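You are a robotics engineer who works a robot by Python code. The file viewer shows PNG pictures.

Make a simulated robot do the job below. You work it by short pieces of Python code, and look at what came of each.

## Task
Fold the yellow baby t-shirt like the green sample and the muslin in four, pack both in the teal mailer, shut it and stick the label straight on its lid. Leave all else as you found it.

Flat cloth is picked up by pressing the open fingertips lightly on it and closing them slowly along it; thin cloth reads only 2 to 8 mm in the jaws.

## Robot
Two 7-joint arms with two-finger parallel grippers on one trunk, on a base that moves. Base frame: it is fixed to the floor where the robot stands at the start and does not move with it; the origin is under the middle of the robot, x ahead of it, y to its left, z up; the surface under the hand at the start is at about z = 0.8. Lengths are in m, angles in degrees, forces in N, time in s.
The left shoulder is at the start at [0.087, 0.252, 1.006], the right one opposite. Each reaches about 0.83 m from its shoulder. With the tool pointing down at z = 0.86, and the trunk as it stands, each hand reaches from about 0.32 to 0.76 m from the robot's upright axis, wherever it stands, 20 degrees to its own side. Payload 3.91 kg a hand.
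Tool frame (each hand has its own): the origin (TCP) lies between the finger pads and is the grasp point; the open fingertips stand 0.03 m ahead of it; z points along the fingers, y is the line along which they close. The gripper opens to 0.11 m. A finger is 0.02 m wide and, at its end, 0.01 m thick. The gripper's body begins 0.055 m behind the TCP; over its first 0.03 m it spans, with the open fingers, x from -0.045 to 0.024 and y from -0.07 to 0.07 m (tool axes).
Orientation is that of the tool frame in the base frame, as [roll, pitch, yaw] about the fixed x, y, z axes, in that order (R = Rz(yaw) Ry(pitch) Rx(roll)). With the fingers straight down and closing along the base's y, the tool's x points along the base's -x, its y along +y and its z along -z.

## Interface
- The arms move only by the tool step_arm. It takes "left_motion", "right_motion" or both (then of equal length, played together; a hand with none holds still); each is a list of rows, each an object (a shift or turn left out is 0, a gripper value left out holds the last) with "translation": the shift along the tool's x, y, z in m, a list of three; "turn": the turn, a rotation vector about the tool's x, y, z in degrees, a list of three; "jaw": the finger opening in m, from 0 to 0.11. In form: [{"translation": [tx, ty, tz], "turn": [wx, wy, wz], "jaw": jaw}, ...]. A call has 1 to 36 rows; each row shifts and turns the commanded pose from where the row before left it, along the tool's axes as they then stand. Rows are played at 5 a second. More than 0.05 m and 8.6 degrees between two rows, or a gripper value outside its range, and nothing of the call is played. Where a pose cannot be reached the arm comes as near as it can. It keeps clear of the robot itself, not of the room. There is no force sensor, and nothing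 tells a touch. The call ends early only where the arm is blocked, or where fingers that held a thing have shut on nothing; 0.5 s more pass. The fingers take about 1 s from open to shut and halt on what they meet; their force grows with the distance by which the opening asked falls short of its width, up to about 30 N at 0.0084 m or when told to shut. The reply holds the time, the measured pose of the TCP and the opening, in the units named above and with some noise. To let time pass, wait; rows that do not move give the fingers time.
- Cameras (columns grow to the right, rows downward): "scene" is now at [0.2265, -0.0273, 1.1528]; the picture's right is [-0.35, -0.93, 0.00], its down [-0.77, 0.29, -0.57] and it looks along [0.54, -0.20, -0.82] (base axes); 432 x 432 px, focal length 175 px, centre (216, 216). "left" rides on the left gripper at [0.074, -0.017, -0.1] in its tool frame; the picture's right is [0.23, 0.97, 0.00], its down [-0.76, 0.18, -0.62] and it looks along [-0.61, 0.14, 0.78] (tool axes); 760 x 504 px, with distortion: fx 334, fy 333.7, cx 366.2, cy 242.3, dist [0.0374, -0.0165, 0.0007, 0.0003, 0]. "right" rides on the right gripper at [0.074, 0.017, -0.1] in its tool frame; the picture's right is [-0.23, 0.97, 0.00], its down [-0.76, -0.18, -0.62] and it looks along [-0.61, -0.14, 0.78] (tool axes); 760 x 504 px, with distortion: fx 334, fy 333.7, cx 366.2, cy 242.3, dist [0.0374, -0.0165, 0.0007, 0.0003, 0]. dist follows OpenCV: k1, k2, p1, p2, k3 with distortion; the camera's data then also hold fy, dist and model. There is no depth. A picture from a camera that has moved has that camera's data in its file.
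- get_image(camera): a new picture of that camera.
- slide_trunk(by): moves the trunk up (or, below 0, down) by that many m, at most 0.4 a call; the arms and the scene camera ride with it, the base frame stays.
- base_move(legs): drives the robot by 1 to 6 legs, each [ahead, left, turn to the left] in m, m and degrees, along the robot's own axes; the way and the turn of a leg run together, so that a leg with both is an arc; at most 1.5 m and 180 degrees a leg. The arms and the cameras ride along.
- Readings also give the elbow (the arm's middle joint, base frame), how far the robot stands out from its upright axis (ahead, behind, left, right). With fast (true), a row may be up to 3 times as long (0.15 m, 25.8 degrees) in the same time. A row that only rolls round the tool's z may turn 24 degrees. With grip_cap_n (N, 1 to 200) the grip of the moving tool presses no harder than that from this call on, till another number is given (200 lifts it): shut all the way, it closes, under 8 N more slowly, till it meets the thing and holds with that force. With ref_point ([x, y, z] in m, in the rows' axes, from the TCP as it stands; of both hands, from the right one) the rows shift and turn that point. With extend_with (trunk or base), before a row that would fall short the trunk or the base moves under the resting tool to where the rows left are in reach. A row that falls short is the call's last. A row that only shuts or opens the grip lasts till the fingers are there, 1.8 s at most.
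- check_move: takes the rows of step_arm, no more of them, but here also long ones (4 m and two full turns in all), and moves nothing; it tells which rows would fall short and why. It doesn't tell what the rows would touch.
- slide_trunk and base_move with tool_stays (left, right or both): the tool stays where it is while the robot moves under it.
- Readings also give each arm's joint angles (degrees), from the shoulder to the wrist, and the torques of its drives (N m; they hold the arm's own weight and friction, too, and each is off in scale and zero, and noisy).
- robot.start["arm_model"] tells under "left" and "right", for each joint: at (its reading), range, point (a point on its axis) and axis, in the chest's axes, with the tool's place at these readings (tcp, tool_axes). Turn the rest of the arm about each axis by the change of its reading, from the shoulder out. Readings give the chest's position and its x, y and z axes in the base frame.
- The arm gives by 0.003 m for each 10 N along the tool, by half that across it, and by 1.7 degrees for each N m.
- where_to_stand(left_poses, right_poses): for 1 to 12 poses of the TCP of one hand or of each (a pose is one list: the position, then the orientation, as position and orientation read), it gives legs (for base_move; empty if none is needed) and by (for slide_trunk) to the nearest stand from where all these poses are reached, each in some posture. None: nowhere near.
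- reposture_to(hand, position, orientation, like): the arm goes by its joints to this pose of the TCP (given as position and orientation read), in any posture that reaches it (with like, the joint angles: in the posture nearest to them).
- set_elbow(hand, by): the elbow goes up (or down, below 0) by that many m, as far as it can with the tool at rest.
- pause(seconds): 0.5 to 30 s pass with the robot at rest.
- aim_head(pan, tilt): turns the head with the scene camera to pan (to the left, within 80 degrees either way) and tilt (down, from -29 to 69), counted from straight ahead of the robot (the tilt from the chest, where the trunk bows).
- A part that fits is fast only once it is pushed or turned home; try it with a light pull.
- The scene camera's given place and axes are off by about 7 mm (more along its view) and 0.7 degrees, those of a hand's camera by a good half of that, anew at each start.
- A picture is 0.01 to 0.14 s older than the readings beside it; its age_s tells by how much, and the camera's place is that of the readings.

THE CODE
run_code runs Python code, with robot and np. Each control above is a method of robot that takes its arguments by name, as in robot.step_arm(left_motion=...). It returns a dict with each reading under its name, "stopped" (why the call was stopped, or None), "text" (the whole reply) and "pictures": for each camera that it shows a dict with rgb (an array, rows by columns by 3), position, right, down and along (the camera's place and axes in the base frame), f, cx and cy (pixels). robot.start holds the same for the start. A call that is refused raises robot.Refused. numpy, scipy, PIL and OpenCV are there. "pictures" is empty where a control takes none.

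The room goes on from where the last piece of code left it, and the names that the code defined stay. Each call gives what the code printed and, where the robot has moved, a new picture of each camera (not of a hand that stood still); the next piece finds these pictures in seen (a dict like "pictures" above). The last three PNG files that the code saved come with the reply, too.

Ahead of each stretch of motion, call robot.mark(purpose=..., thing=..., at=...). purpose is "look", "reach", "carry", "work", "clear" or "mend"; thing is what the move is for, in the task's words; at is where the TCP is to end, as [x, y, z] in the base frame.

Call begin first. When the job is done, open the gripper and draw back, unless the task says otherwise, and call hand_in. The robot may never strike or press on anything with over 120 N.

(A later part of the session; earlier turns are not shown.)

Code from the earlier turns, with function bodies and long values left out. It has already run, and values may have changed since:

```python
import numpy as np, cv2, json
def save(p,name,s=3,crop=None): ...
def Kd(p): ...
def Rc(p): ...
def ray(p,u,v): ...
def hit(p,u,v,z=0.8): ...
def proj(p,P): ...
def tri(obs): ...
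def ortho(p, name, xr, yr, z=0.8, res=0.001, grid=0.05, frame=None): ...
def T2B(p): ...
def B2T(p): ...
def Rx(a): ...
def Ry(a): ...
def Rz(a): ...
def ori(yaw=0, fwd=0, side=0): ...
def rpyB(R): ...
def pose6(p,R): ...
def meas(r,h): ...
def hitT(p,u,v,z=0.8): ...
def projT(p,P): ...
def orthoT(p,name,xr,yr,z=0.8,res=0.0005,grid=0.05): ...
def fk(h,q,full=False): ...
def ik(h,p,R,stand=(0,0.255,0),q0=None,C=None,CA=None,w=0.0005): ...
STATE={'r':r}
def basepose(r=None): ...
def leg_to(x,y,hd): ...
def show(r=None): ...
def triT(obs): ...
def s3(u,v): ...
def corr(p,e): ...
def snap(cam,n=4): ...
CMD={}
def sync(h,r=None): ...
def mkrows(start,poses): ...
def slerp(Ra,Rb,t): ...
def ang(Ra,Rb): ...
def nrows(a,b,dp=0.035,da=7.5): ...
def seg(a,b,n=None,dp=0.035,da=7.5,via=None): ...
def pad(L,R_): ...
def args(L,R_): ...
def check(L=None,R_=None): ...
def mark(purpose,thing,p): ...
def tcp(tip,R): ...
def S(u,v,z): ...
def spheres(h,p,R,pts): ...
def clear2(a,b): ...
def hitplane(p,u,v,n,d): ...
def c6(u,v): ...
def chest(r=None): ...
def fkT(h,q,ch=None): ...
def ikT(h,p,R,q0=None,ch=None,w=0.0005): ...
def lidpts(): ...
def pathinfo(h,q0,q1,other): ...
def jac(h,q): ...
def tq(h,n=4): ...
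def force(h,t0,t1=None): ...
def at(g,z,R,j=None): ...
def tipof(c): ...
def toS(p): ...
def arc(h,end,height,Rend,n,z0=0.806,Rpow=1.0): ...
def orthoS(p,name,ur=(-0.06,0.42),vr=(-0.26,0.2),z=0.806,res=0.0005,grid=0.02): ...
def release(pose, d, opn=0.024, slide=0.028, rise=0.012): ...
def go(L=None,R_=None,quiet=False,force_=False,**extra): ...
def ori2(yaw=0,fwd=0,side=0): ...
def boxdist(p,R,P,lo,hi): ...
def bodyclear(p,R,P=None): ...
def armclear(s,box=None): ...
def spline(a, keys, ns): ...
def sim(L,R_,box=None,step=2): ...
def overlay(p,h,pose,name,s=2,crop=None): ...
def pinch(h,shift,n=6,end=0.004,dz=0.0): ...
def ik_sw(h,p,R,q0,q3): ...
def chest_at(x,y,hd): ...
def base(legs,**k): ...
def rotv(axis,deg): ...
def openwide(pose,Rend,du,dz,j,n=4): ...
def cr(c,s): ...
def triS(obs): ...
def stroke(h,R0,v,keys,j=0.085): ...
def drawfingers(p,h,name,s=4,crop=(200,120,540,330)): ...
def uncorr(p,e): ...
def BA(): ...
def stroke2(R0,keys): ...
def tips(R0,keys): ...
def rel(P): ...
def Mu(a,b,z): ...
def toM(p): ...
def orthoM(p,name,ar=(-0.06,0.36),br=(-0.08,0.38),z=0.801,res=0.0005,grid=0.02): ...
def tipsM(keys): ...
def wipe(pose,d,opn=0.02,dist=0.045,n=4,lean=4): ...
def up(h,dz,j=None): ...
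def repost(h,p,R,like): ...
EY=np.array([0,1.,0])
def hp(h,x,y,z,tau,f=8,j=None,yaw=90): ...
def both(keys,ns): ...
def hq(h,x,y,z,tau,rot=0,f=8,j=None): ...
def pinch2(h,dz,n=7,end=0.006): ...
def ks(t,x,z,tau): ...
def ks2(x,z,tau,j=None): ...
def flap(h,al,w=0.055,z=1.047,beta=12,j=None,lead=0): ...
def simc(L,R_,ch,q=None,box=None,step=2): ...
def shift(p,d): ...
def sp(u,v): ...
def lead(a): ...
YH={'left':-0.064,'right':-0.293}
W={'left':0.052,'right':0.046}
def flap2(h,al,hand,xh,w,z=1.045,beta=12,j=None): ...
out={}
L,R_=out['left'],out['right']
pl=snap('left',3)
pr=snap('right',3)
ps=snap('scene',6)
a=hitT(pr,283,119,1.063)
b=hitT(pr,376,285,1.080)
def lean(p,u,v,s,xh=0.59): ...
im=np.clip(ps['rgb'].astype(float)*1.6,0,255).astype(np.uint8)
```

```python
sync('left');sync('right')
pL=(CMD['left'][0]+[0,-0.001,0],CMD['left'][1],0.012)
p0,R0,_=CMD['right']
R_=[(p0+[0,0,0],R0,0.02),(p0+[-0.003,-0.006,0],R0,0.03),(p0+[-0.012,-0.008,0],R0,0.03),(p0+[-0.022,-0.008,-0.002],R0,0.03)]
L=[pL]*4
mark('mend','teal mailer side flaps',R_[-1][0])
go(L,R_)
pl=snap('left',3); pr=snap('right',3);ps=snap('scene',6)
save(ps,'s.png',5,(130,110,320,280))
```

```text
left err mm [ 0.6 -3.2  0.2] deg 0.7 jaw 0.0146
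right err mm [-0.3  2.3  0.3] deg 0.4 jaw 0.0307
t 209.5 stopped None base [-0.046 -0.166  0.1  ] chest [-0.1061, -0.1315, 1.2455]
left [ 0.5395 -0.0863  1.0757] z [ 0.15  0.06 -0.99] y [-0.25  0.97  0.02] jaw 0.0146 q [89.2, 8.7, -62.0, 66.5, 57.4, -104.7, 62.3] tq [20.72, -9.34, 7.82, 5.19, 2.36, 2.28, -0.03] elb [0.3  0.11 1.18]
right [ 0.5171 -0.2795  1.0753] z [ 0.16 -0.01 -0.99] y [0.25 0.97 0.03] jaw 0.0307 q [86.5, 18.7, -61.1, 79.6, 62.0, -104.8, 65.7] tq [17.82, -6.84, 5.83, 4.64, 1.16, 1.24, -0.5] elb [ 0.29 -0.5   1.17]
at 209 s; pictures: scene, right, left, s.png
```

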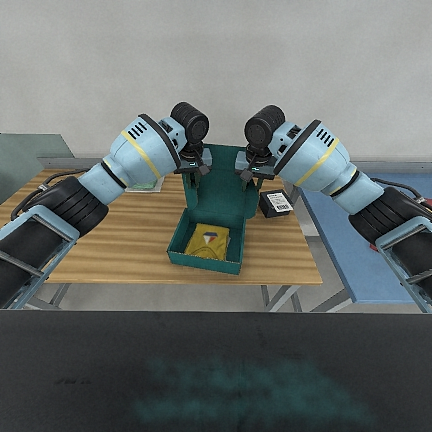

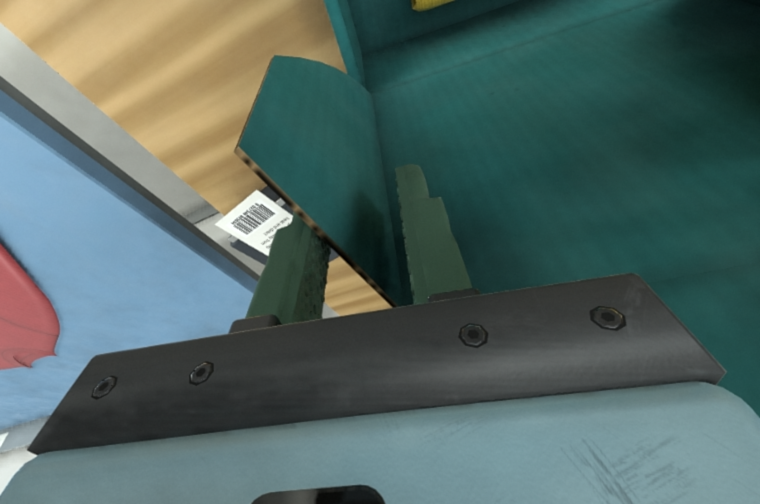

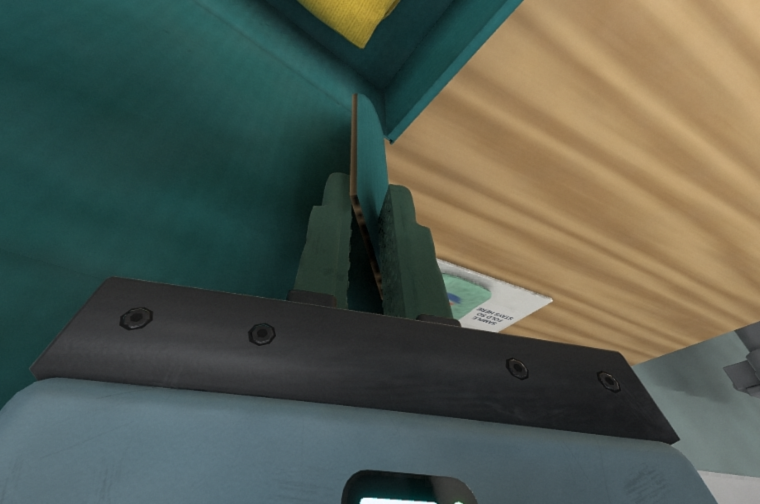

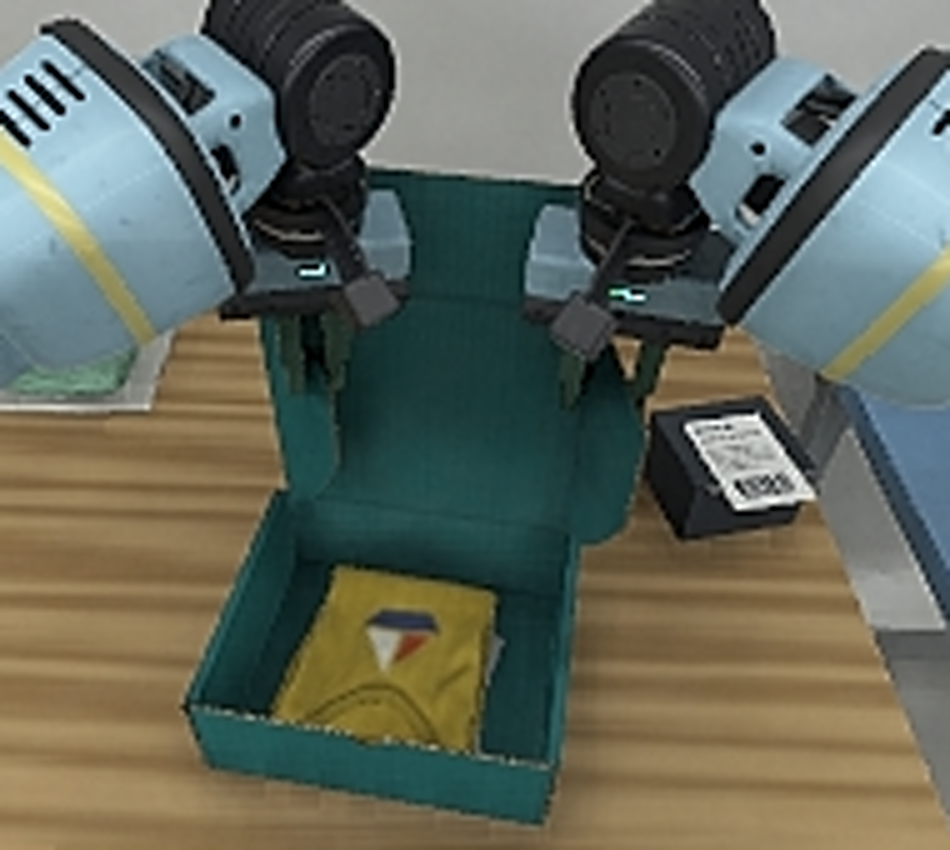

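```python
def fixcmd(h,prev,sy):
    p,R,j=CMD[h];dR=prev[1]@sy[1].T
    CMD[h]=(prev[0]+dR@(p-sy[0]),dR@R,j)
fixcmd('left',out['left'][-1],(pL[0]+[0,0.001,0],pL[1]));fixcmd('right',out['right'][-1],(p0,R0))
for h in ('left','right'):
    p,R=meas(STATE['r'],h);print(h,'err',((p-CMD[h][0])*1000).round(1),ang(R,CMD[h][1]),'tip',(p+0.03*R[:,2]).round(4))
a=hitT(pl,353,196,1.063);b=hitT(pl,382,288,1.078);print('L',a,b,np.degrees(np.arctan2(b[0]-a[0],a[1]-b[1])), 'low',hitT(pl,354,96,0.975))
a=hitT(pr,237,150,1.063);b=hitT(pr,395,305,1.083);print('R',a,b,np.degrees(np.arctan2(b[0]-a[0],b[1]-a[1])), 'low',hitT(pr,274,57,0.975))
B={}
for n,uv,z in (('FL',(184,704),0.891),('FR',(558,768),0.891),('BL',(274,490),0.891),('hinge1',(340,498),0.891),('hinge2',(565,530),0.891),('FLb',(210,766),0.8),('FRb',(543,824),0.8)):
    p,u,v=sp(*uv);B[n]=hitT(p,u,v,z);print(n,B[n].round(4))
d=B['FLb']-B['FRb'];print('rot',np.degrees(np.arctan2(-d[0],d[1])))
for uv in ((380,168),(575,188)): print(hitT(*sp(*uv),1.177))
for uv in ((410,296),(525,308)): print(hitT(*sp(*uv),1.099))
im=np.clip(pr['rgb'].astype(float)*1.5,0,255).astype(np.uint8);save(im,'r.png',3,(200,20,500,340))
im=np.clip(pl['rgb'].astype(float)*1.5,0,255).astype(np.uint8);save(im,'l.png',3,(220,20,520,340))
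```

```text
left err [1.1 5.7 1.1] 1.8324500355599587 tip [ 0.5441 -0.0845  1.0461]
right err [ 0.5 -4.8  2.4] 1.9498820394731873 tip [ 0.5219 -0.2799  1.0457]
L [ 0.53216904 -0.09598798  1.063     ] [ 0.56155876 -0.06767847  1.078     ] 133.92747438917115 low [ 0.53718171 -0.09706384  0.975     ]
R [ 0.47451008 -0.29949835  1.063     ] [ 0.55425109 -0.2822791   1.083     ] 77.81466486371318 low [ 0.47612305 -0.30021357  0.975     ]
FL [0.3852 0.0017 0.891 ]
FR [ 0.3406 -0.2508  0.891 ]
BL [ 0.5935 -0.0333  0.891 ]
hinge1 [ 0.585  -0.0898  0.891 ]
hinge2 [ 0.5517 -0.2756  0.891 ]
FLb [3.861e-01 1.000e-04 8.000e-01]
FRb [ 0.3431 -0.2508  0.8   ]
rot -9.738916379559333
[ 0.57891059 -0.13289202  1.177     ]
[ 0.55720278 -0.24660767  1.177     ]
[ 0.56502881 -0.15048799  1.099     ]
[ 0.55302861 -0.22442332  1.099     ]
at 209 s; pictures: r.png, l.png
```

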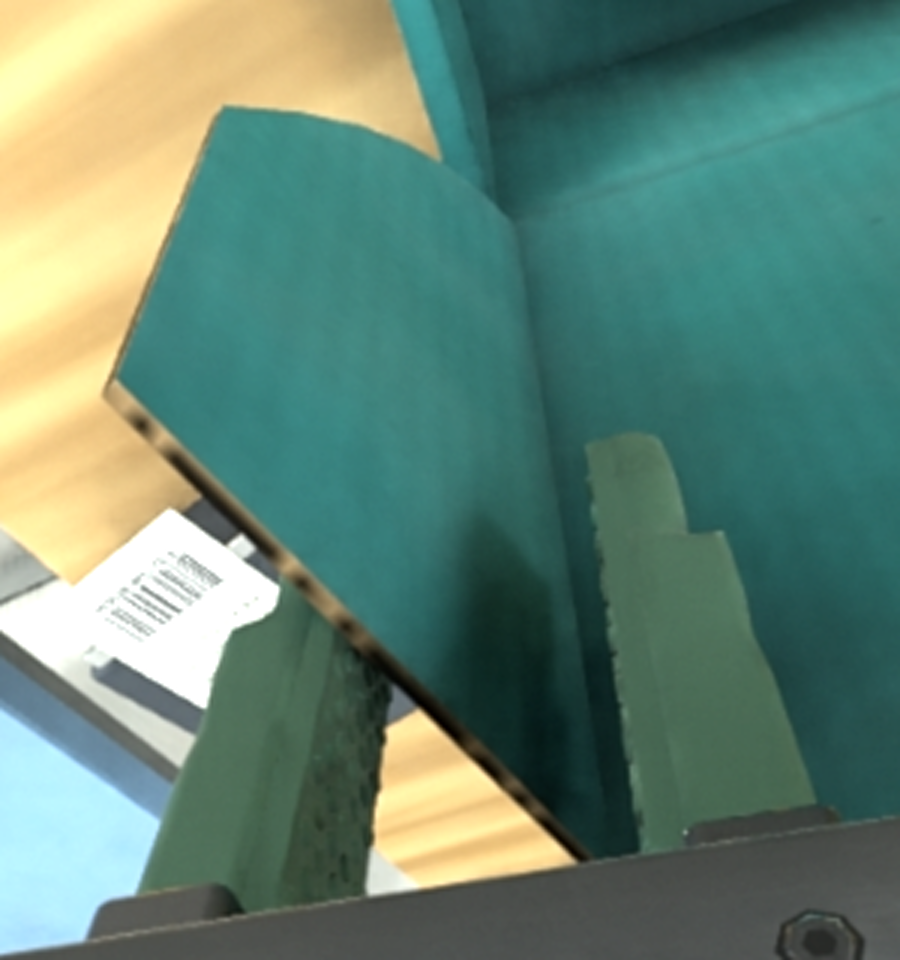

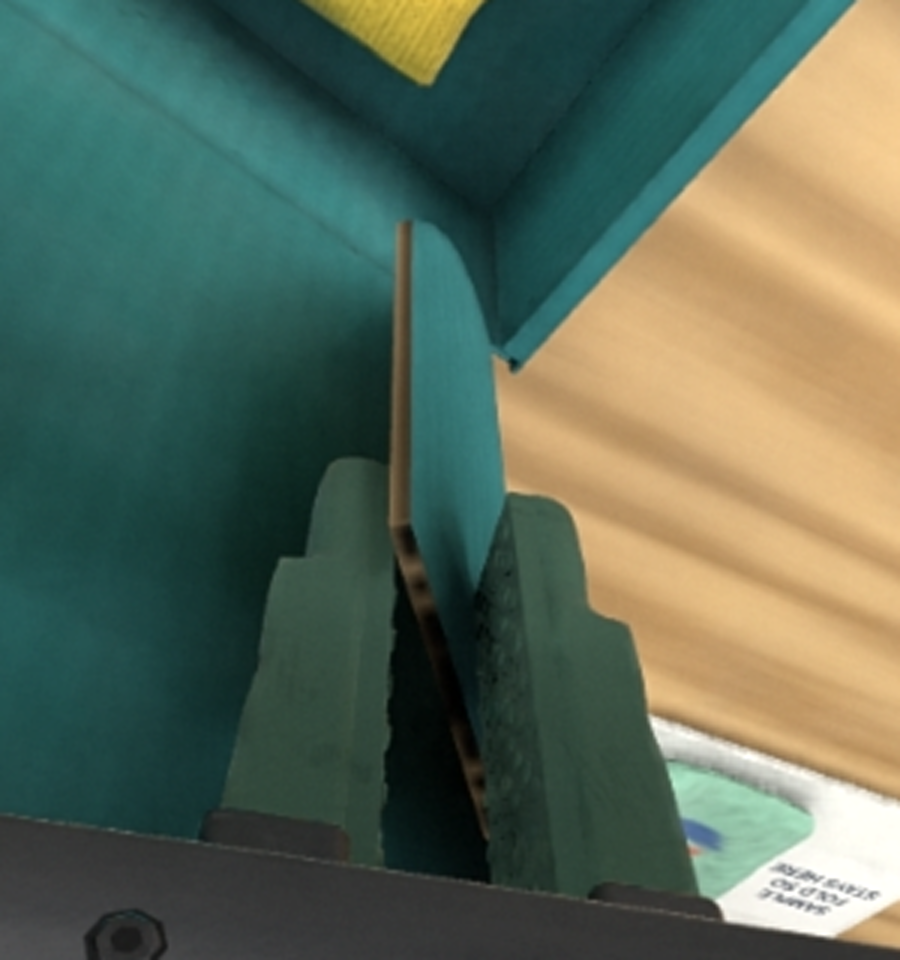

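```python
pL,RL,_=CMD['left'];pR,RR,_=CMD['right']
L=[(pL+[0,0.004,0],RL,0.014),(pL+[0,0.008,0],RL,0.024),(pL+[0,0.011,0],RL,0.036),(pL+[0,0.013,0],RL,0.046)]
R_=[(pR+[0.004,-0.003,0],RR,0.03),(pR+[0.004,-0.009,0],RR,0.034),(pR+[0.002,-0.016,0],RR,0.038),(pR+[-0.004,-0.021,0],RR,0.042)]
mark('mend','teal mailer side flaps',R_[-1][0])
go(L,R_)
pl=snap('left',3); pr=snap('right',3);ps=snap('scene',6)
save(ps,'s.png',5,(130,110,320,280))
```

```text
left err mm [-0.1  0.3  0.4] deg 0.2 jaw 0.0466
right err mm [ 0.1 -0.   0.3] deg 0.1 jaw 0.0418
t 210.8 stopped None base [-0.046 -0.166  0.1  ] chest [-0.1056, -0.1317, 1.2454]
left [ 0.5383 -0.0788  1.075 ] z [ 0.15  0.04 -0.99] y [-0.23  0.97  0.  ] jaw 0.0466 q [88.4, 10.5, -61.1, 68.6, 58.3, -104.4, 61.3] tq [22.02, -1.4, 7.24, 1.97, 0.06, 0.28, 0.17] elb [0.3  0.12 1.18]
right [ 0.5127 -0.2957  1.0732] z [ 0.15 -0.03 -0.99] y [0.22 0.97 0.  ] jaw 0.0418 q [87.4, 21.7, -63.3, 81.9, 64.0, -104.5, 64.9] tq [19.08, 0.33, 7.45, 1.94, -0.16, 0.07, -0.03] elb [ 0.29 -0.51  1.17]
at 211 s; pictures: scene, right, left, s.png
```

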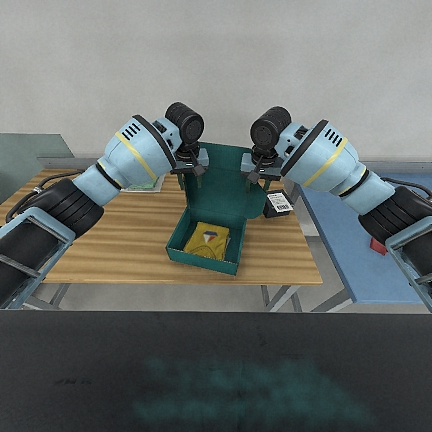

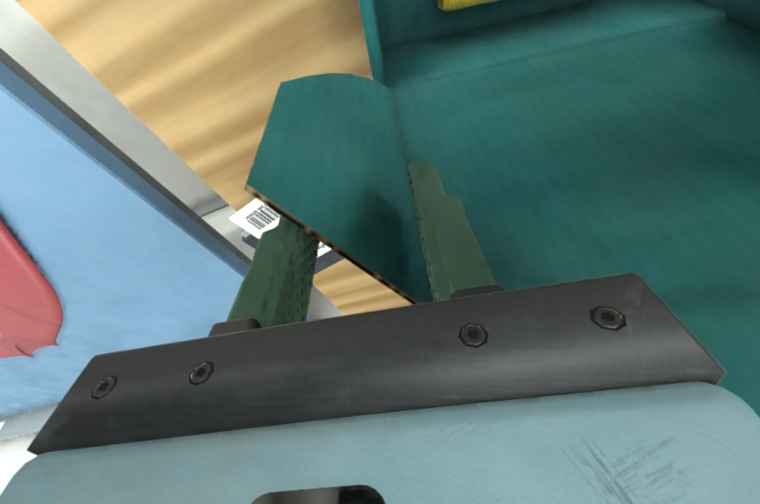

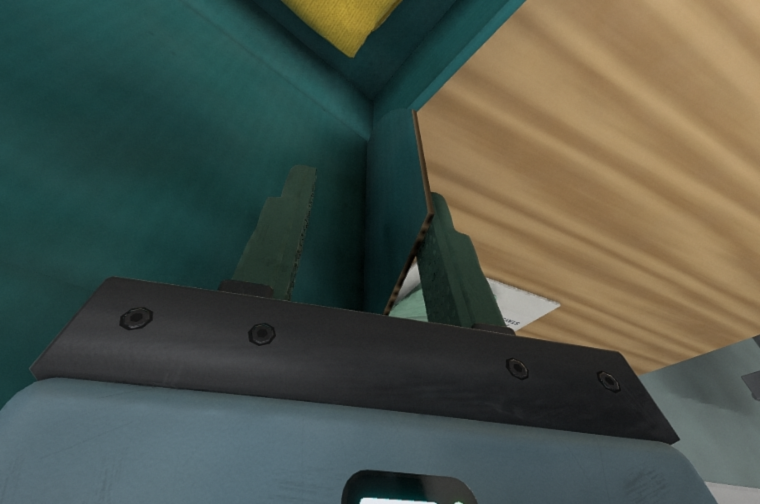

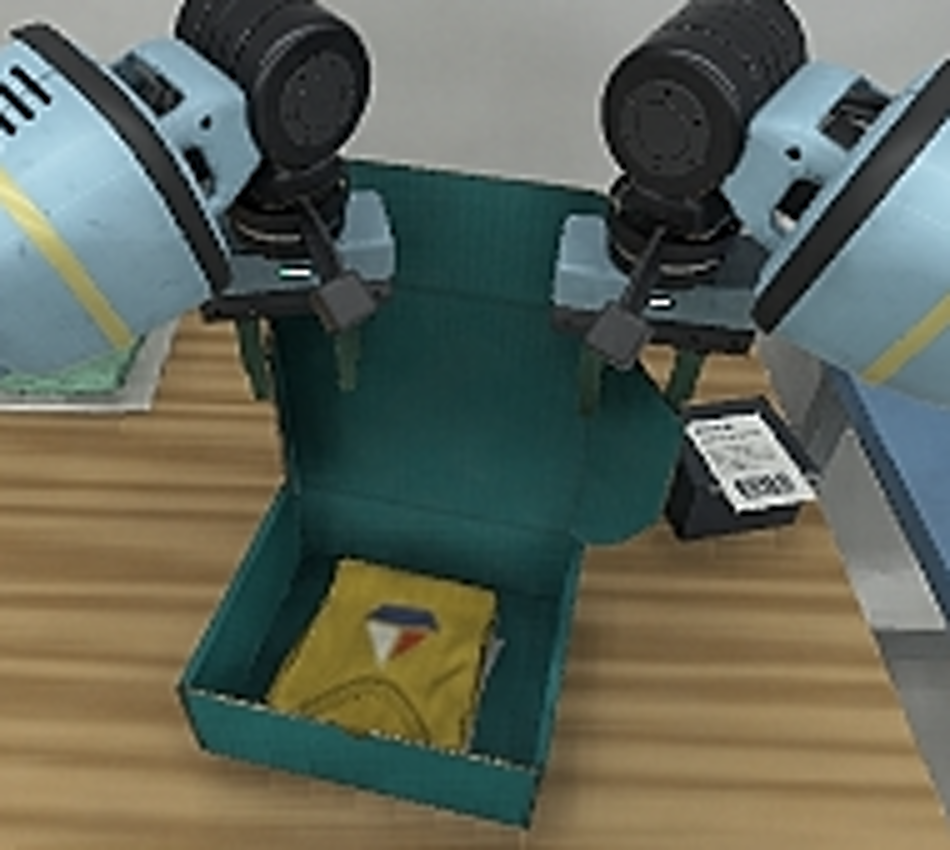

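```python
def boxpose(ps,FLb,FRb):
    a=hitT(ps,*FLb,0.8);b=hitT(ps,*FRb,0.8);d=a-b;return (a+b)/2,np.degrees(np.arctan2(-d[0],d[1])),np.linalg.norm(d)
print(boxpose(ps,sp(201,747)[1:],sp(528,828)[1:]))
for n,uv,z in (('FL',(178,686),0.891),('FR',(540,770),0.891),('BL',(284,482),0.891),('hinge1',(305,491),0.891),('hinge2',(570,531),0.891)):
    p,u,v=sp(*uv);print(n,hitT(p,u,v,z).round(4))
for uv in ((345,158),(605,193)): print(hitT(*sp(*uv),1.177))
a=hitT(pl,432,212,1.063);b=hitT(pl,387,314,1.082);print('L',a,b,np.degrees(np.arctan2(b[0]-a[0],a[1]-b[1])), 'low',hitT(pl,414,111,0.975))
a2=hitT(pr,247,187,1.063);b2=hitT(pr,413,301,1.083);print('R',a2,b2,np.degrees(np.arctan2(b2[0]-a2[0],b2[1]-a2[1])), 'low',hitT(pr,281,83,0.975))
for h,(a_,b_) in (('left',(a,b)),('right',(a2,b2))):
    p,R=meas(STATE['r'],h);j=STATE['r'][h+'_grip_width'];d=(a_-b_)[:2];d/=np.linalg.norm(d);n=np.array([-d[1],d[0]])
    for sg in (-1,1):
        for x in (-0.01,0.01):
            c=p+R@[x,sg*j/2,0.02];print(h,sg,x,c.round(4),'dist',round(float((c[:2]-a_[:2])@n),4))
im=np.clip(pr['rgb'].astype(float)*1.5,0,255).astype(np.uint8);save(im,'r.png',3,(200,20,500,340))
im=np.clip(pl['rgb'].astype(float)*1.5,0,255).astype(np.uint8);save(im,'l.png',3,(220,20,520,340))
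```

```text
(array([ 0.37124314, -0.11464461,  0.8       ]), np.float64(-13.969837423357223), np.float64(0.2569174066295454))
FL [0.3996 0.0089 0.891 ]
FR [ 0.3393 -0.2386  0.891 ]
BL [ 0.6033 -0.0403  0.891 ]
hinge1 [ 0.5928 -0.0593  0.891 ]
hinge2 [ 0.5508 -0.2792  0.891 ]
[ 0.59103342 -0.11089111  1.177     ]
[ 0.55144948 -0.26272671  1.177     ]
L [ 0.52329875 -0.05822322  1.063     ] [ 0.57070661 -0.05246226  1.082     ] 96.92855980042715 low [ 0.52742965 -0.05756959  0.975     ]
R [ 0.48244963 -0.32300497  1.063     ] [ 0.54721263 -0.28884553  1.083     ] 62.19045244463003 low [ 0.48275125 -0.32369585  0.975     ]
left -1 -0.01 [ 0.5562 -0.0985  1.0568] dist 0.044
left -1 0.01 [ 0.537  -0.103   1.0536] dist 0.0461
left 1 -0.01 [ 0.5457 -0.0531  1.0569] dist -0.0024
left 1 0.01 [ 0.5264 -0.0576  1.0537] dist -0.0002
right -1 -0.01 [ 0.5207 -0.3189  1.055 ] dist 0.0143
right -1 0.01 [ 0.5015 -0.3145  1.0518] dist 0.0014
right 1 -0.01 [ 0.5301 -0.2782  1.0551] dist -0.0174
right 1 0.01 [ 0.5109 -0.2738  1.0519] dist -0.0303
at 211 s; pictures: r.png, l.png
```

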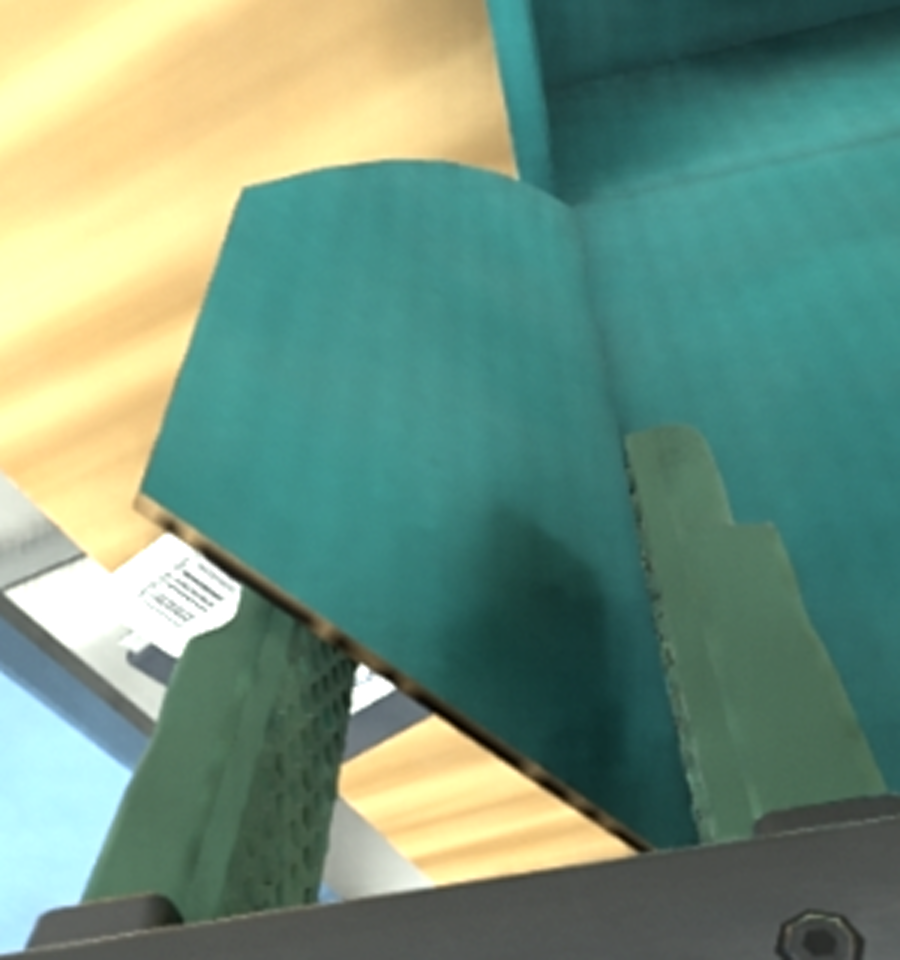

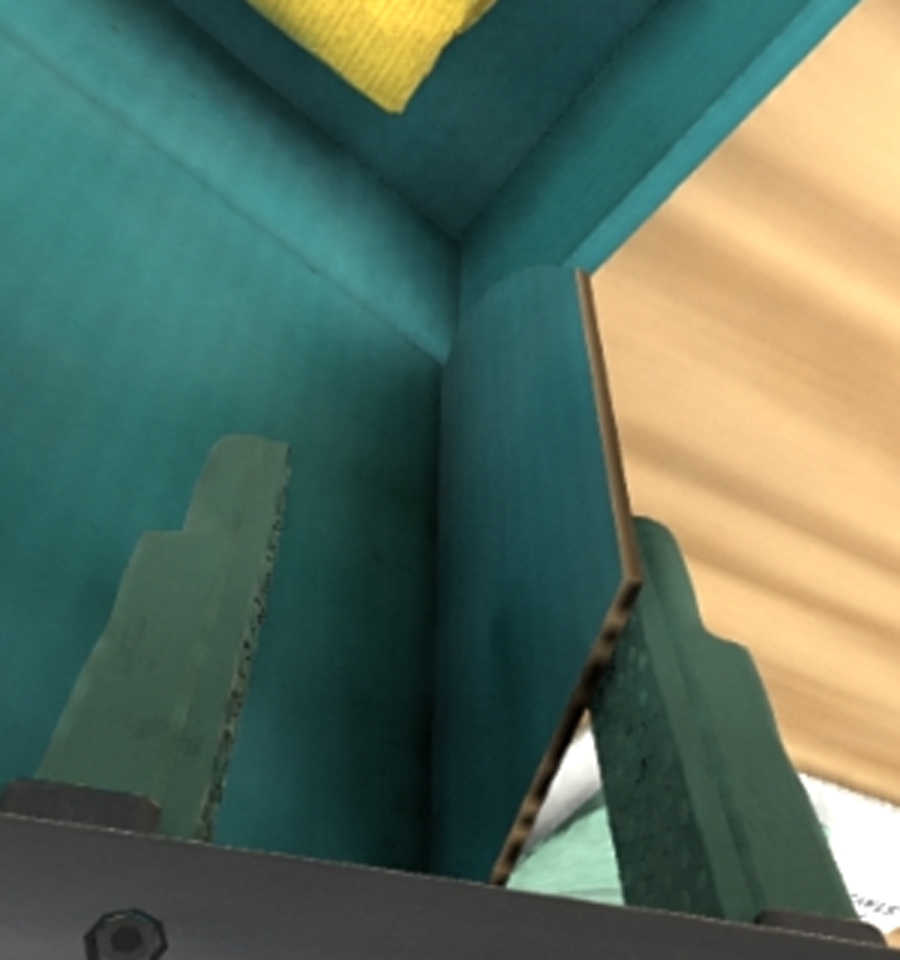

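```python
print('Lh bottom',hitT(pl,368,141,0.893),'top',hitT(pl,363,313,1.06),hitT(pl,363,313,1.08))
print('Rh bottom',hitT(pr,391,88,0.893),'top',hitT(pr,412,250,1.04),hitT(pr,412,250,1.06))
# vertical line check: rays projected in plan
for p,uvs in ((pl,((368,141),(365,230),(363,313))),(pr,((391,88),(401,170),(412,250)))):
    o=B2T(np.array(p['position']));print('cam',o.round(4))
    for uv in uvs:
        X=hitT(p,*uv,0.893);print(uv,np.degrees(np.arctan2(X[1]-o[1],X[0]-o[0])).round(1))
print('Lcorner tri',triT([(pl,432,212),sp(276,385)]),'Rcorner tri',triT([(pr,247,187),sp(683,421)]))
print('Rlow tri',triT([(pr,281,83),sp(666,505)]))
im=np.clip(ps['rgb'].astype(float)*1.6,0,255).astype(np.uint8);save(im,'s.png',9,(170,150,280,230))
```

```text
Lh bottom [ 0.6022496  -0.05293756  0.893     ] top [ 0.6102105 -0.0466841  1.06     ] [ 0.57835801 -0.06086281  1.08      ]
Rh bottom [ 0.54525601 -0.28033485  0.893     ] top [ 0.5662508  -0.29043891  1.04      ] [ 0.54369425 -0.28483834  1.06      ]
cam [ 0.4534 -0.1165  1.1585]
(368, 141) 23.1
(365, 230) 23.6
(363, 313) 24.0
cam [ 0.4347 -0.2578  1.1566]
(391, 88) -11.5
(401, 170) -13.2
(412, 250) -13.9
Lcorner tri (array([ 0.5193, -0.0626,  1.0644]), array([0.0034, 0.0034])) Rcorner tri (array([ 0.4789, -0.3181,  1.0697]), array([0.0002, 0.0002]))
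Rlow tri (array([ 0.4771, -0.3192,  0.997 ]), array([0.0033, 0.0033]))
at 211 s; pictures: s.png
```

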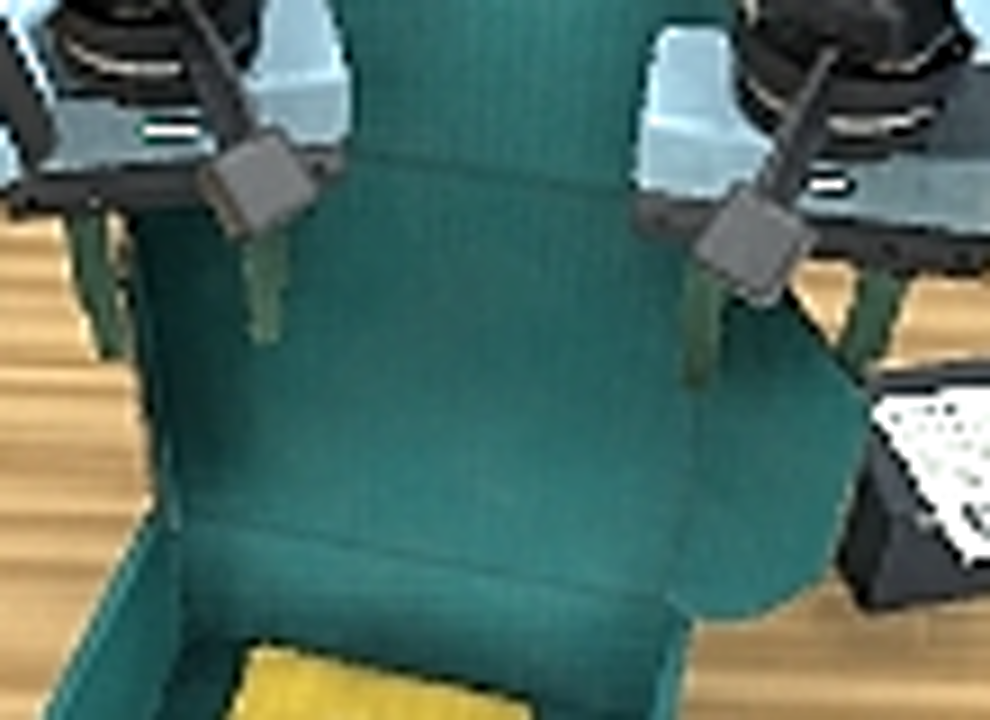

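```python
def fl(h,hx,hy,al,w,beta,j,z=1.046,hand=None,phi=0):
    s=1 if h=='left' else -1;a=np.radians(al)
    R=Rz(s*(al if hand is None else hand))@ori2(-90*s,beta);t=np.array([hx-w*np.sin(a),hy+s*w*np.cos(a),z])
    if phi:
        Q=rotv(EY,-phi);c=np.array([hx,0,0.891]);t=c+Q@(t-c);R=Q@R
    return (tcp(t,R),R,j)
l1=fl('left',0.602,-0.052,95,0.062,10,0.006)
r1=fl('right',0.549,-0.285,86,0.049,14,0.006)
L=seg(CMD['left'],l1,4)+[(l1[0],l1[1],0.0)]*4
R_=[CMD['right']]*2+seg(CMD['right'],r1,5)+[(r1[0],r1[1],0.0)]
L.append(L[-1]);R_.append(R_[-1])
n=7
for i in range(1,n+1):
    t=i/n;t=t*t*(3-2*t)*0.5+t*0.5
    cx=(0.602+0.549)/2*(1-t)+0.5915*t;cy=(-0.052-0.285)/2*(1-t)-0.173*t;rot=np.radians(-12.8*(1-t));D=0.239*(1-t)+0.234*t
    e=np.array([-np.sin(rot),np.cos(rot)])*D/2
    L.append(fl('left',cx+e[0]-0.001*t,cy+e[1],95+2*t,0.062,10,0.0));R_.append(fl('right',cx-e[0]+0.001*t,cy-e[1],86+11*t,0.049,14,0.0))
sim(L,R_,step=3)
mark('mend','teal mailer side flaps',R_[-1][0])
go(L,R_)
pl=snap('left',3); pr=snap('right',3);ps=snap('scene',6)
save(ps,'s.png',5,(130,110,320,280))
```

```text
0  | l [  88   12  -61   70   59 -104   59] e0.000 body 0.009 arm 0.044(12) | r [  87   22  -63   82   64 -105   65] e0.000 body 0.031 arm 0.066(12) | LR 0.069 (5, 11)
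3  | l [  88   15  -61   73   60 -103   54] e0.000 body 0.019 arm 0.048(12) | r [  87   23  -64   86   64 -103   61] e0.000 body 0.048 arm 0.079(12) | LR 0.083 (5, 11)
6  | l [  88   15  -61   73   60 -103   54] e0.000 body 0.019 arm 0.048(12) | r [  86   26  -64   92   64 -101   54] e0.000 body 0.071 arm 0.096(12) | LR 0.087 (5, 10)
9  | l [  88   15  -61   74   60 -103   54] e0.000 body 0.019 arm 0.049(12) | r [  86   25  -64   91   63 -101   54] e0.000 body 0.067 arm 0.092(12) | LR 0.085 (5, 10)
12  | l [  87   15  -61   75   60 -104   56] e0.000 body 0.024 arm 0.054(12) | r [  88   22  -65   85   62 -100   56] e0.000 body 0.042 arm 0.071(12) | LR 0.072 (5, 11)
15  | l [  87   15  -61   76   60 -105   58] e0.000 body 0.027 arm 0.058(12) | r [  89   20  -65   79   60 -100   58] e0.000 body 0.019 arm 0.054(12) | LR 0.063 (5, 11)
left err mm [0.7 2.5 0.1] deg 0.7 jaw 0.0024
right err mm [ 0.9 -1.9 -0.6] deg 0.5 jaw 0.0024
t 215.1 stopped None base [-0.046 -0.166  0.1  ] chest [-0.1055, -0.1319, 1.2454]
left [ 0.5245 -0.0617  1.0756] z [ 0.17  0.02 -0.99] y [-0.13  0.99 -0.01] jaw 0.0024 q [86.5, 15.1, -60.2, 76.4, 59.3, -104.9, 58.1] tq [21.2, -3.66, 7.54, 3.23, 0.69, 0.58, -0.09] elb [0.29 0.15 1.17]
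right [ 0.5376 -0.2851  1.0745] z [ 0.24 -0.03 -0.97] y [0.13 0.99 0.01] jaw 0.0024 q [88.1, 19.5, -63.9, 78.3, 60.0, -100.2, 57.7] tq [21.7, -2.63, 8.09, 2.77, -0.08, 0.63, -0.07] elb [ 0.29 -0.5   1.18]
at 215 s; pictures: scene, right, left, s.png
```

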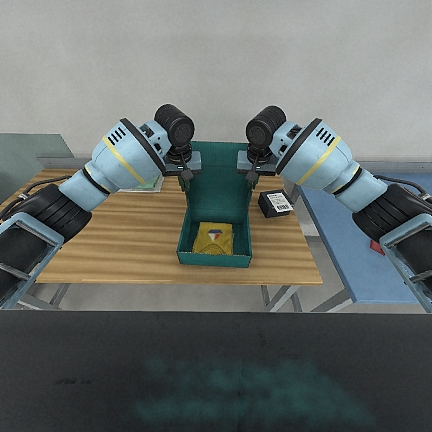

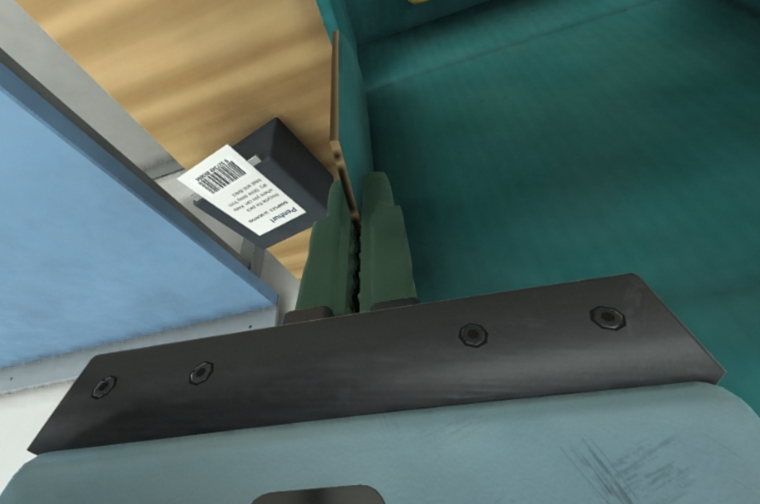

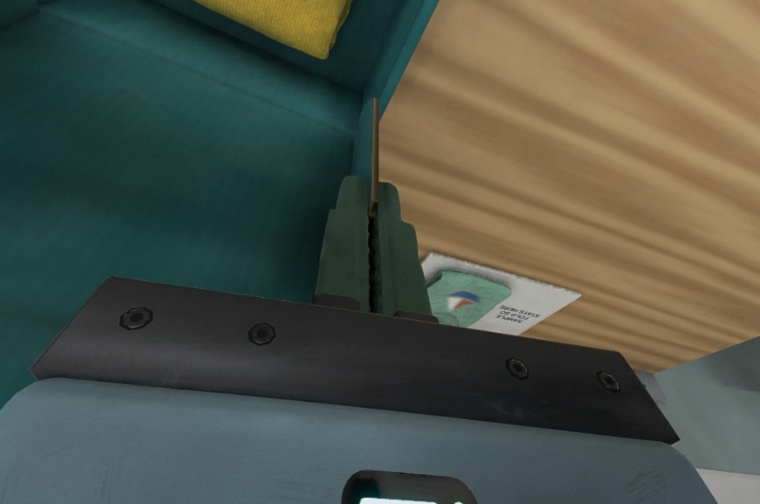

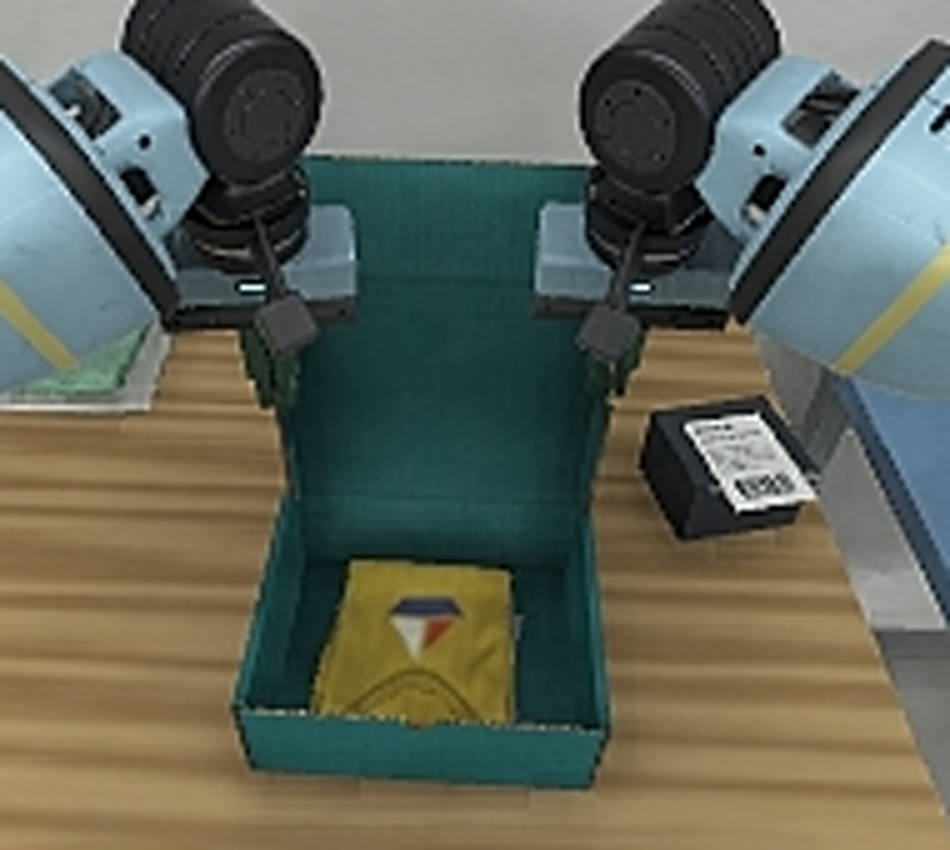

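```python
prLab2=pr
print(boxpose(ps,sp(251,771)[1:],sp(592,789)[1:]))
for n,uv,z in (('FL',(233,709),0.891),('FR',(610,729),0.891),('hinge1',(305,493),0.891),('hinge2',(570,504),0.891)):
    p,u,v=sp(*uv);print(n,hitT(p,u,v,z).round(4))
for uv in ((305,156),(585,166)): print(hitT(*sp(*uv),1.178))
print('Lh bottom',hitT(pl,356,137,0.893),'Rh bottom',hitT(pr,368,97,0.893))
print('Lcorner',hitT(pl,373,208,1.066),'Rcorner',hitT(pr,334,141,1.066))
def lidpath(ph0,ph1,n,hx0,hx1):
    L=[];R_=[]
    for i in range(1,n+1):
        t=i/n;ph=ph0+(ph1-ph0)*(0.6*t+0.4*t*t*(3-2*t));u=min(1,t*2.5)
        for h,P,dx,hy,w,b in (('left',L,-0.004,-0.056+0.0015*u,0.062,10),('right',R_,0.005,-0.290-0.0015*u,0.049,14)):
            x0=0.5905 if h=='left' else 0.5925
            p=fl(h,x0,hy,97,w,b,0.0);Q=rotv(EY,-ph);c=np.array([hx0+(0 if h=='left' else 0),0,0.891])
            pp=p[0]+[dx*u,0,0.0005*u];P.append((c+Q@(pp-c),Q@p[1],0.0))
    return L,R_
L,R_=lidpath(0,44,9,0.590,0.590)
sim(L,R_,step=2);check(L,R_)
```

```text
(array([ 0.37698658, -0.16071924,  0.8       ]), np.float64(-2.544154792535906), np.float64(0.2582093090344253))
FL [ 0.382  -0.0324  0.891 ]
FR [ 0.37   -0.2884  0.891 ]
hinge1 [ 0.5905 -0.0598  0.891 ]
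hinge2 [ 0.5815 -0.2824  0.891 ]
[ 0.59075757 -0.08719891  1.178     ]
[ 0.58284877 -0.25481522  1.178     ]
Lh bottom [ 0.59431551 -0.05431903  0.893     ] Rh bottom [ 0.58485229 -0.28742062  0.893     ]
Lcorner [ 0.51611994 -0.06273218  1.066     ] Rcorner [ 0.50307071 -0.27913838  1.066     ]
0  | l [  85   17  -61   84   57 -104   61] e0.000 body 0.044 arm 0.076(12) | r [ 87  22 -64  85  57 -99  61] e0.000 body 0.033 arm 0.069(12) | LR 0.064 (5, 11)
2  | l [  80   23  -63  100   49 -102   70] e0.000 body 0.087 arm 0.126(12) | r [ 82  27 -66 100  49 -96  69] e0.000 body 0.072 arm 0.114(12) | LR 0.066 (5, 11)
4  | l [ 74  27 -67 114  35 -99  77] e0.000 body 0.133 arm 0.166(13) | r [ 77  32 -70 114  34 -94  78] e0.000 body 0.118 arm 0.161(13) | LR 0.067 (5, 11)
6  | l [ 68  30 -74 121  18 -95  84] e0.000 body 0.132 arm 0.130(13) | r [ 71  34 -76 122  16 -92  85] e0.000 body 0.140 arm 0.123(13) | LR 0.067 (5, 11)
8  | l [ 64  31 -80 123   3 -93  89] e0.000 body 0.103 arm 0.109(13) | r [ 67  35 -81 124   2 -90  90] e0.000 body 0.110 arm 0.100(13) | LR 0.067 (5, 11)
CHECK: every row is in reach
at 215 s; pictures: scene
```

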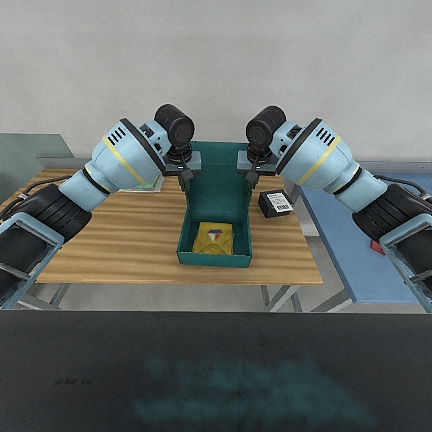

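```python
HX,HZ,LL,LT=0.5905,0.891,0.2095,0.078
def lidpt(phi,s,w=0,y=0):
    a=np.radians(phi);return np.array([HX-s*np.sin(a)-w*np.cos(a),y,HZ+s*np.cos(a)-w*np.sin(a)])
def tuckpt(phi,ga,d,y,n=0):
    # n: offset along the outer normal
    t=np.radians(phi+ga);return lidpt(phi,LL,0,y)+d*np.array([-np.sin(t),0,np.cos(t)])+n*np.array([np.cos(t),0,np.sin(t)])
def Rt(h,tau,beta): return rotv(EY,-tau)@ori2(-90 if h=='left' else 90,beta)
def tpinch(phi,ga,d,y,beta,j): 
    R=Rt('right',phi+ga,beta);return (tcp(tuckpt(phi,ga,d,y),R),R,j)
def tpush(phi,ga,d,y,tau,beta,j):
    R=Rt('right',tau,beta);c=tuckpt(phi,ga,d,y,0.00125)   # contact: end edge of upper pad
    return (tcp(c+R[:,1]*j/2,R),R,j)
L,R_=lidpath(0,42,9,0.590,0.590)
print(Rt('right',90,0)[:,1])
q=simc(L,R_,chest(),step=8)
yT=-0.20;be=20
seq=[tpinch(42,0,0.105,yT,be,0.035),tpinch(42,0,0.056,yT,be,0.02),tpinch(42,20,0.056,yT,be,0),tpinch(42,40,0.056,yT,be,0),tpinch(42,58,0.056,yT,be,0),
     tpush(48,75,0.056,yT,85,10,0.04),tpush(58,95,0.056,yT,68,5,0.05),tpush(66,106,0.056,yT,55,0,0.05),tpush(73,106,0.056,yT,50,0,0.05)]
dense=[];prev=R_[-1]
for s_ in seq: dense+=seg(prev,s_,3);prev=s_
q2=simc(None,dense,chest(),q,step=3)
check(L+[L[-1]]*len(seq),R_+seq)
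```

```text
[-2.22044605e-16  2.22044605e-16 -1.00000000e+00]
0  | l [  85   17  -61   83   57 -104   61] e0.000/0 body 0.043 arm 0.075(12) | r [ 87  22 -64  85  57 -99  61] e0.000/0 body 0.032 arm 0.068(12) | LR 0.064 (5, 11)
8  | l [ 66  31 -79 123   7 -94  88] e0.000/0 body 0.110 arm 0.114(13) | r [ 68  35 -80 124   6 -91  89] e0.000/0 body 0.118 arm 0.105(13) | LR 0.067 (5, 11)
0  | r [ 80  38 -86 132  15 -87  64] e0.000/0 body 0.160 arm 0.155(13) | LR 0.06 (5, 10)
3  | r [104  36 -87 133  51 -77   4] e0.000/0 body 0.203 arm 0.258(13) | LR 0.074 (5, 0)
6  | r [ 99  36 -91 133  36 -75   6] e0.000/0 body 0.193 arm 0.230(13) | LR 0.065 (4, 0)
9  | r [  91   34 -102  138    0  -83   10] e0.000/0 body 0.158 arm 0.189(13) | LR 0.054 (4, 0)
12  | r [  84   32 -113  132  -33  -87   13] e0.000/0 body 0.111 arm 0.144(13) | LR 0.049 (4, 0)
15  | r [  78   28 -117  125  -45  -92   14] e0.000/0 body 0.079 arm 0.114(13) | LR 0.049 (4, 0)
18  | r [  72   24 -110  124  -30  -98   12] e0.000/0 body 0.093 arm 0.122(13) | LR 0.051 (13, 6)
21  | r [  69   22 -104  122  -13  -98   11] e0.000/0 body 0.101 arm 0.125(13) | LR 0.042 (13, 7)
24  | r [ 67  21 -99 119  -2 -98   9] e0.000/0 body 0.093 arm 0.121(13) | LR 0.036 (13, 7)
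26  | r [ 66  21 -99 117   1 -96   8] e0.000/0 body 0.085 arm 0.115(13) | LR 0.038 (13, 12)
CHECK: every row is in reach
at 215 s; pictures: scene
```

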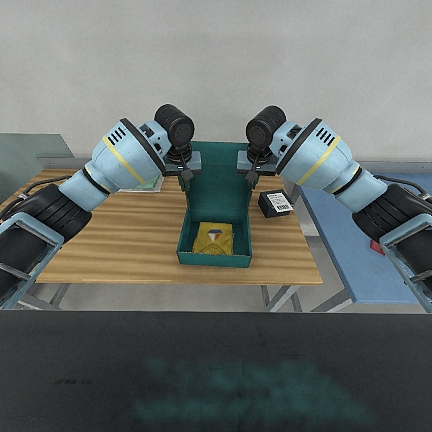

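```python
mark('work','teal mailer lid',R_[-1][0])
go(L,R_)
pl=snap('left',3); pr=snap('right',3);ps=snap('scene',6)
save(ps,'s.png',5,(130,130,320,300))
```

```text
left err mm [-0.5  2.4  0.1] deg 0.5 jaw 0.0024
right err mm [ 2.1 -1.2  2.2] deg 0.6 jaw 0.0024
t 217.3 stopped None base [-0.046 -0.166  0.1  ] chest [-0.1063, -0.1314, 1.2459]
left [ 0.4135 -0.0603  0.9816] z [ 0.79  0.03 -0.62] y [-0.1   0.99 -0.09] jaw 0.0024 q [66.2, 31.6, -79.9, 123.0, 7.3, -93.6, 88.9] tq [14.75, -2.79, 7.45, 4.47, -0.27, 1.37, -0.19] elb [0.22 0.24 1.07]
right [ 0.4327 -0.2859  0.998 ] z [ 0.83 -0.03 -0.55] y [0.1  0.99 0.09] jaw 0.0024 q [69.7, 35.6, -81.7, 123.5, 5.9, -90.4, 90.3] tq [12.24, -0.79, 6.06, 4.04, 0.03, 0.89, -0.06] elb [ 0.22 -0.58  1.09]
at 217 s; pictures: scene, right, left, s.png
```

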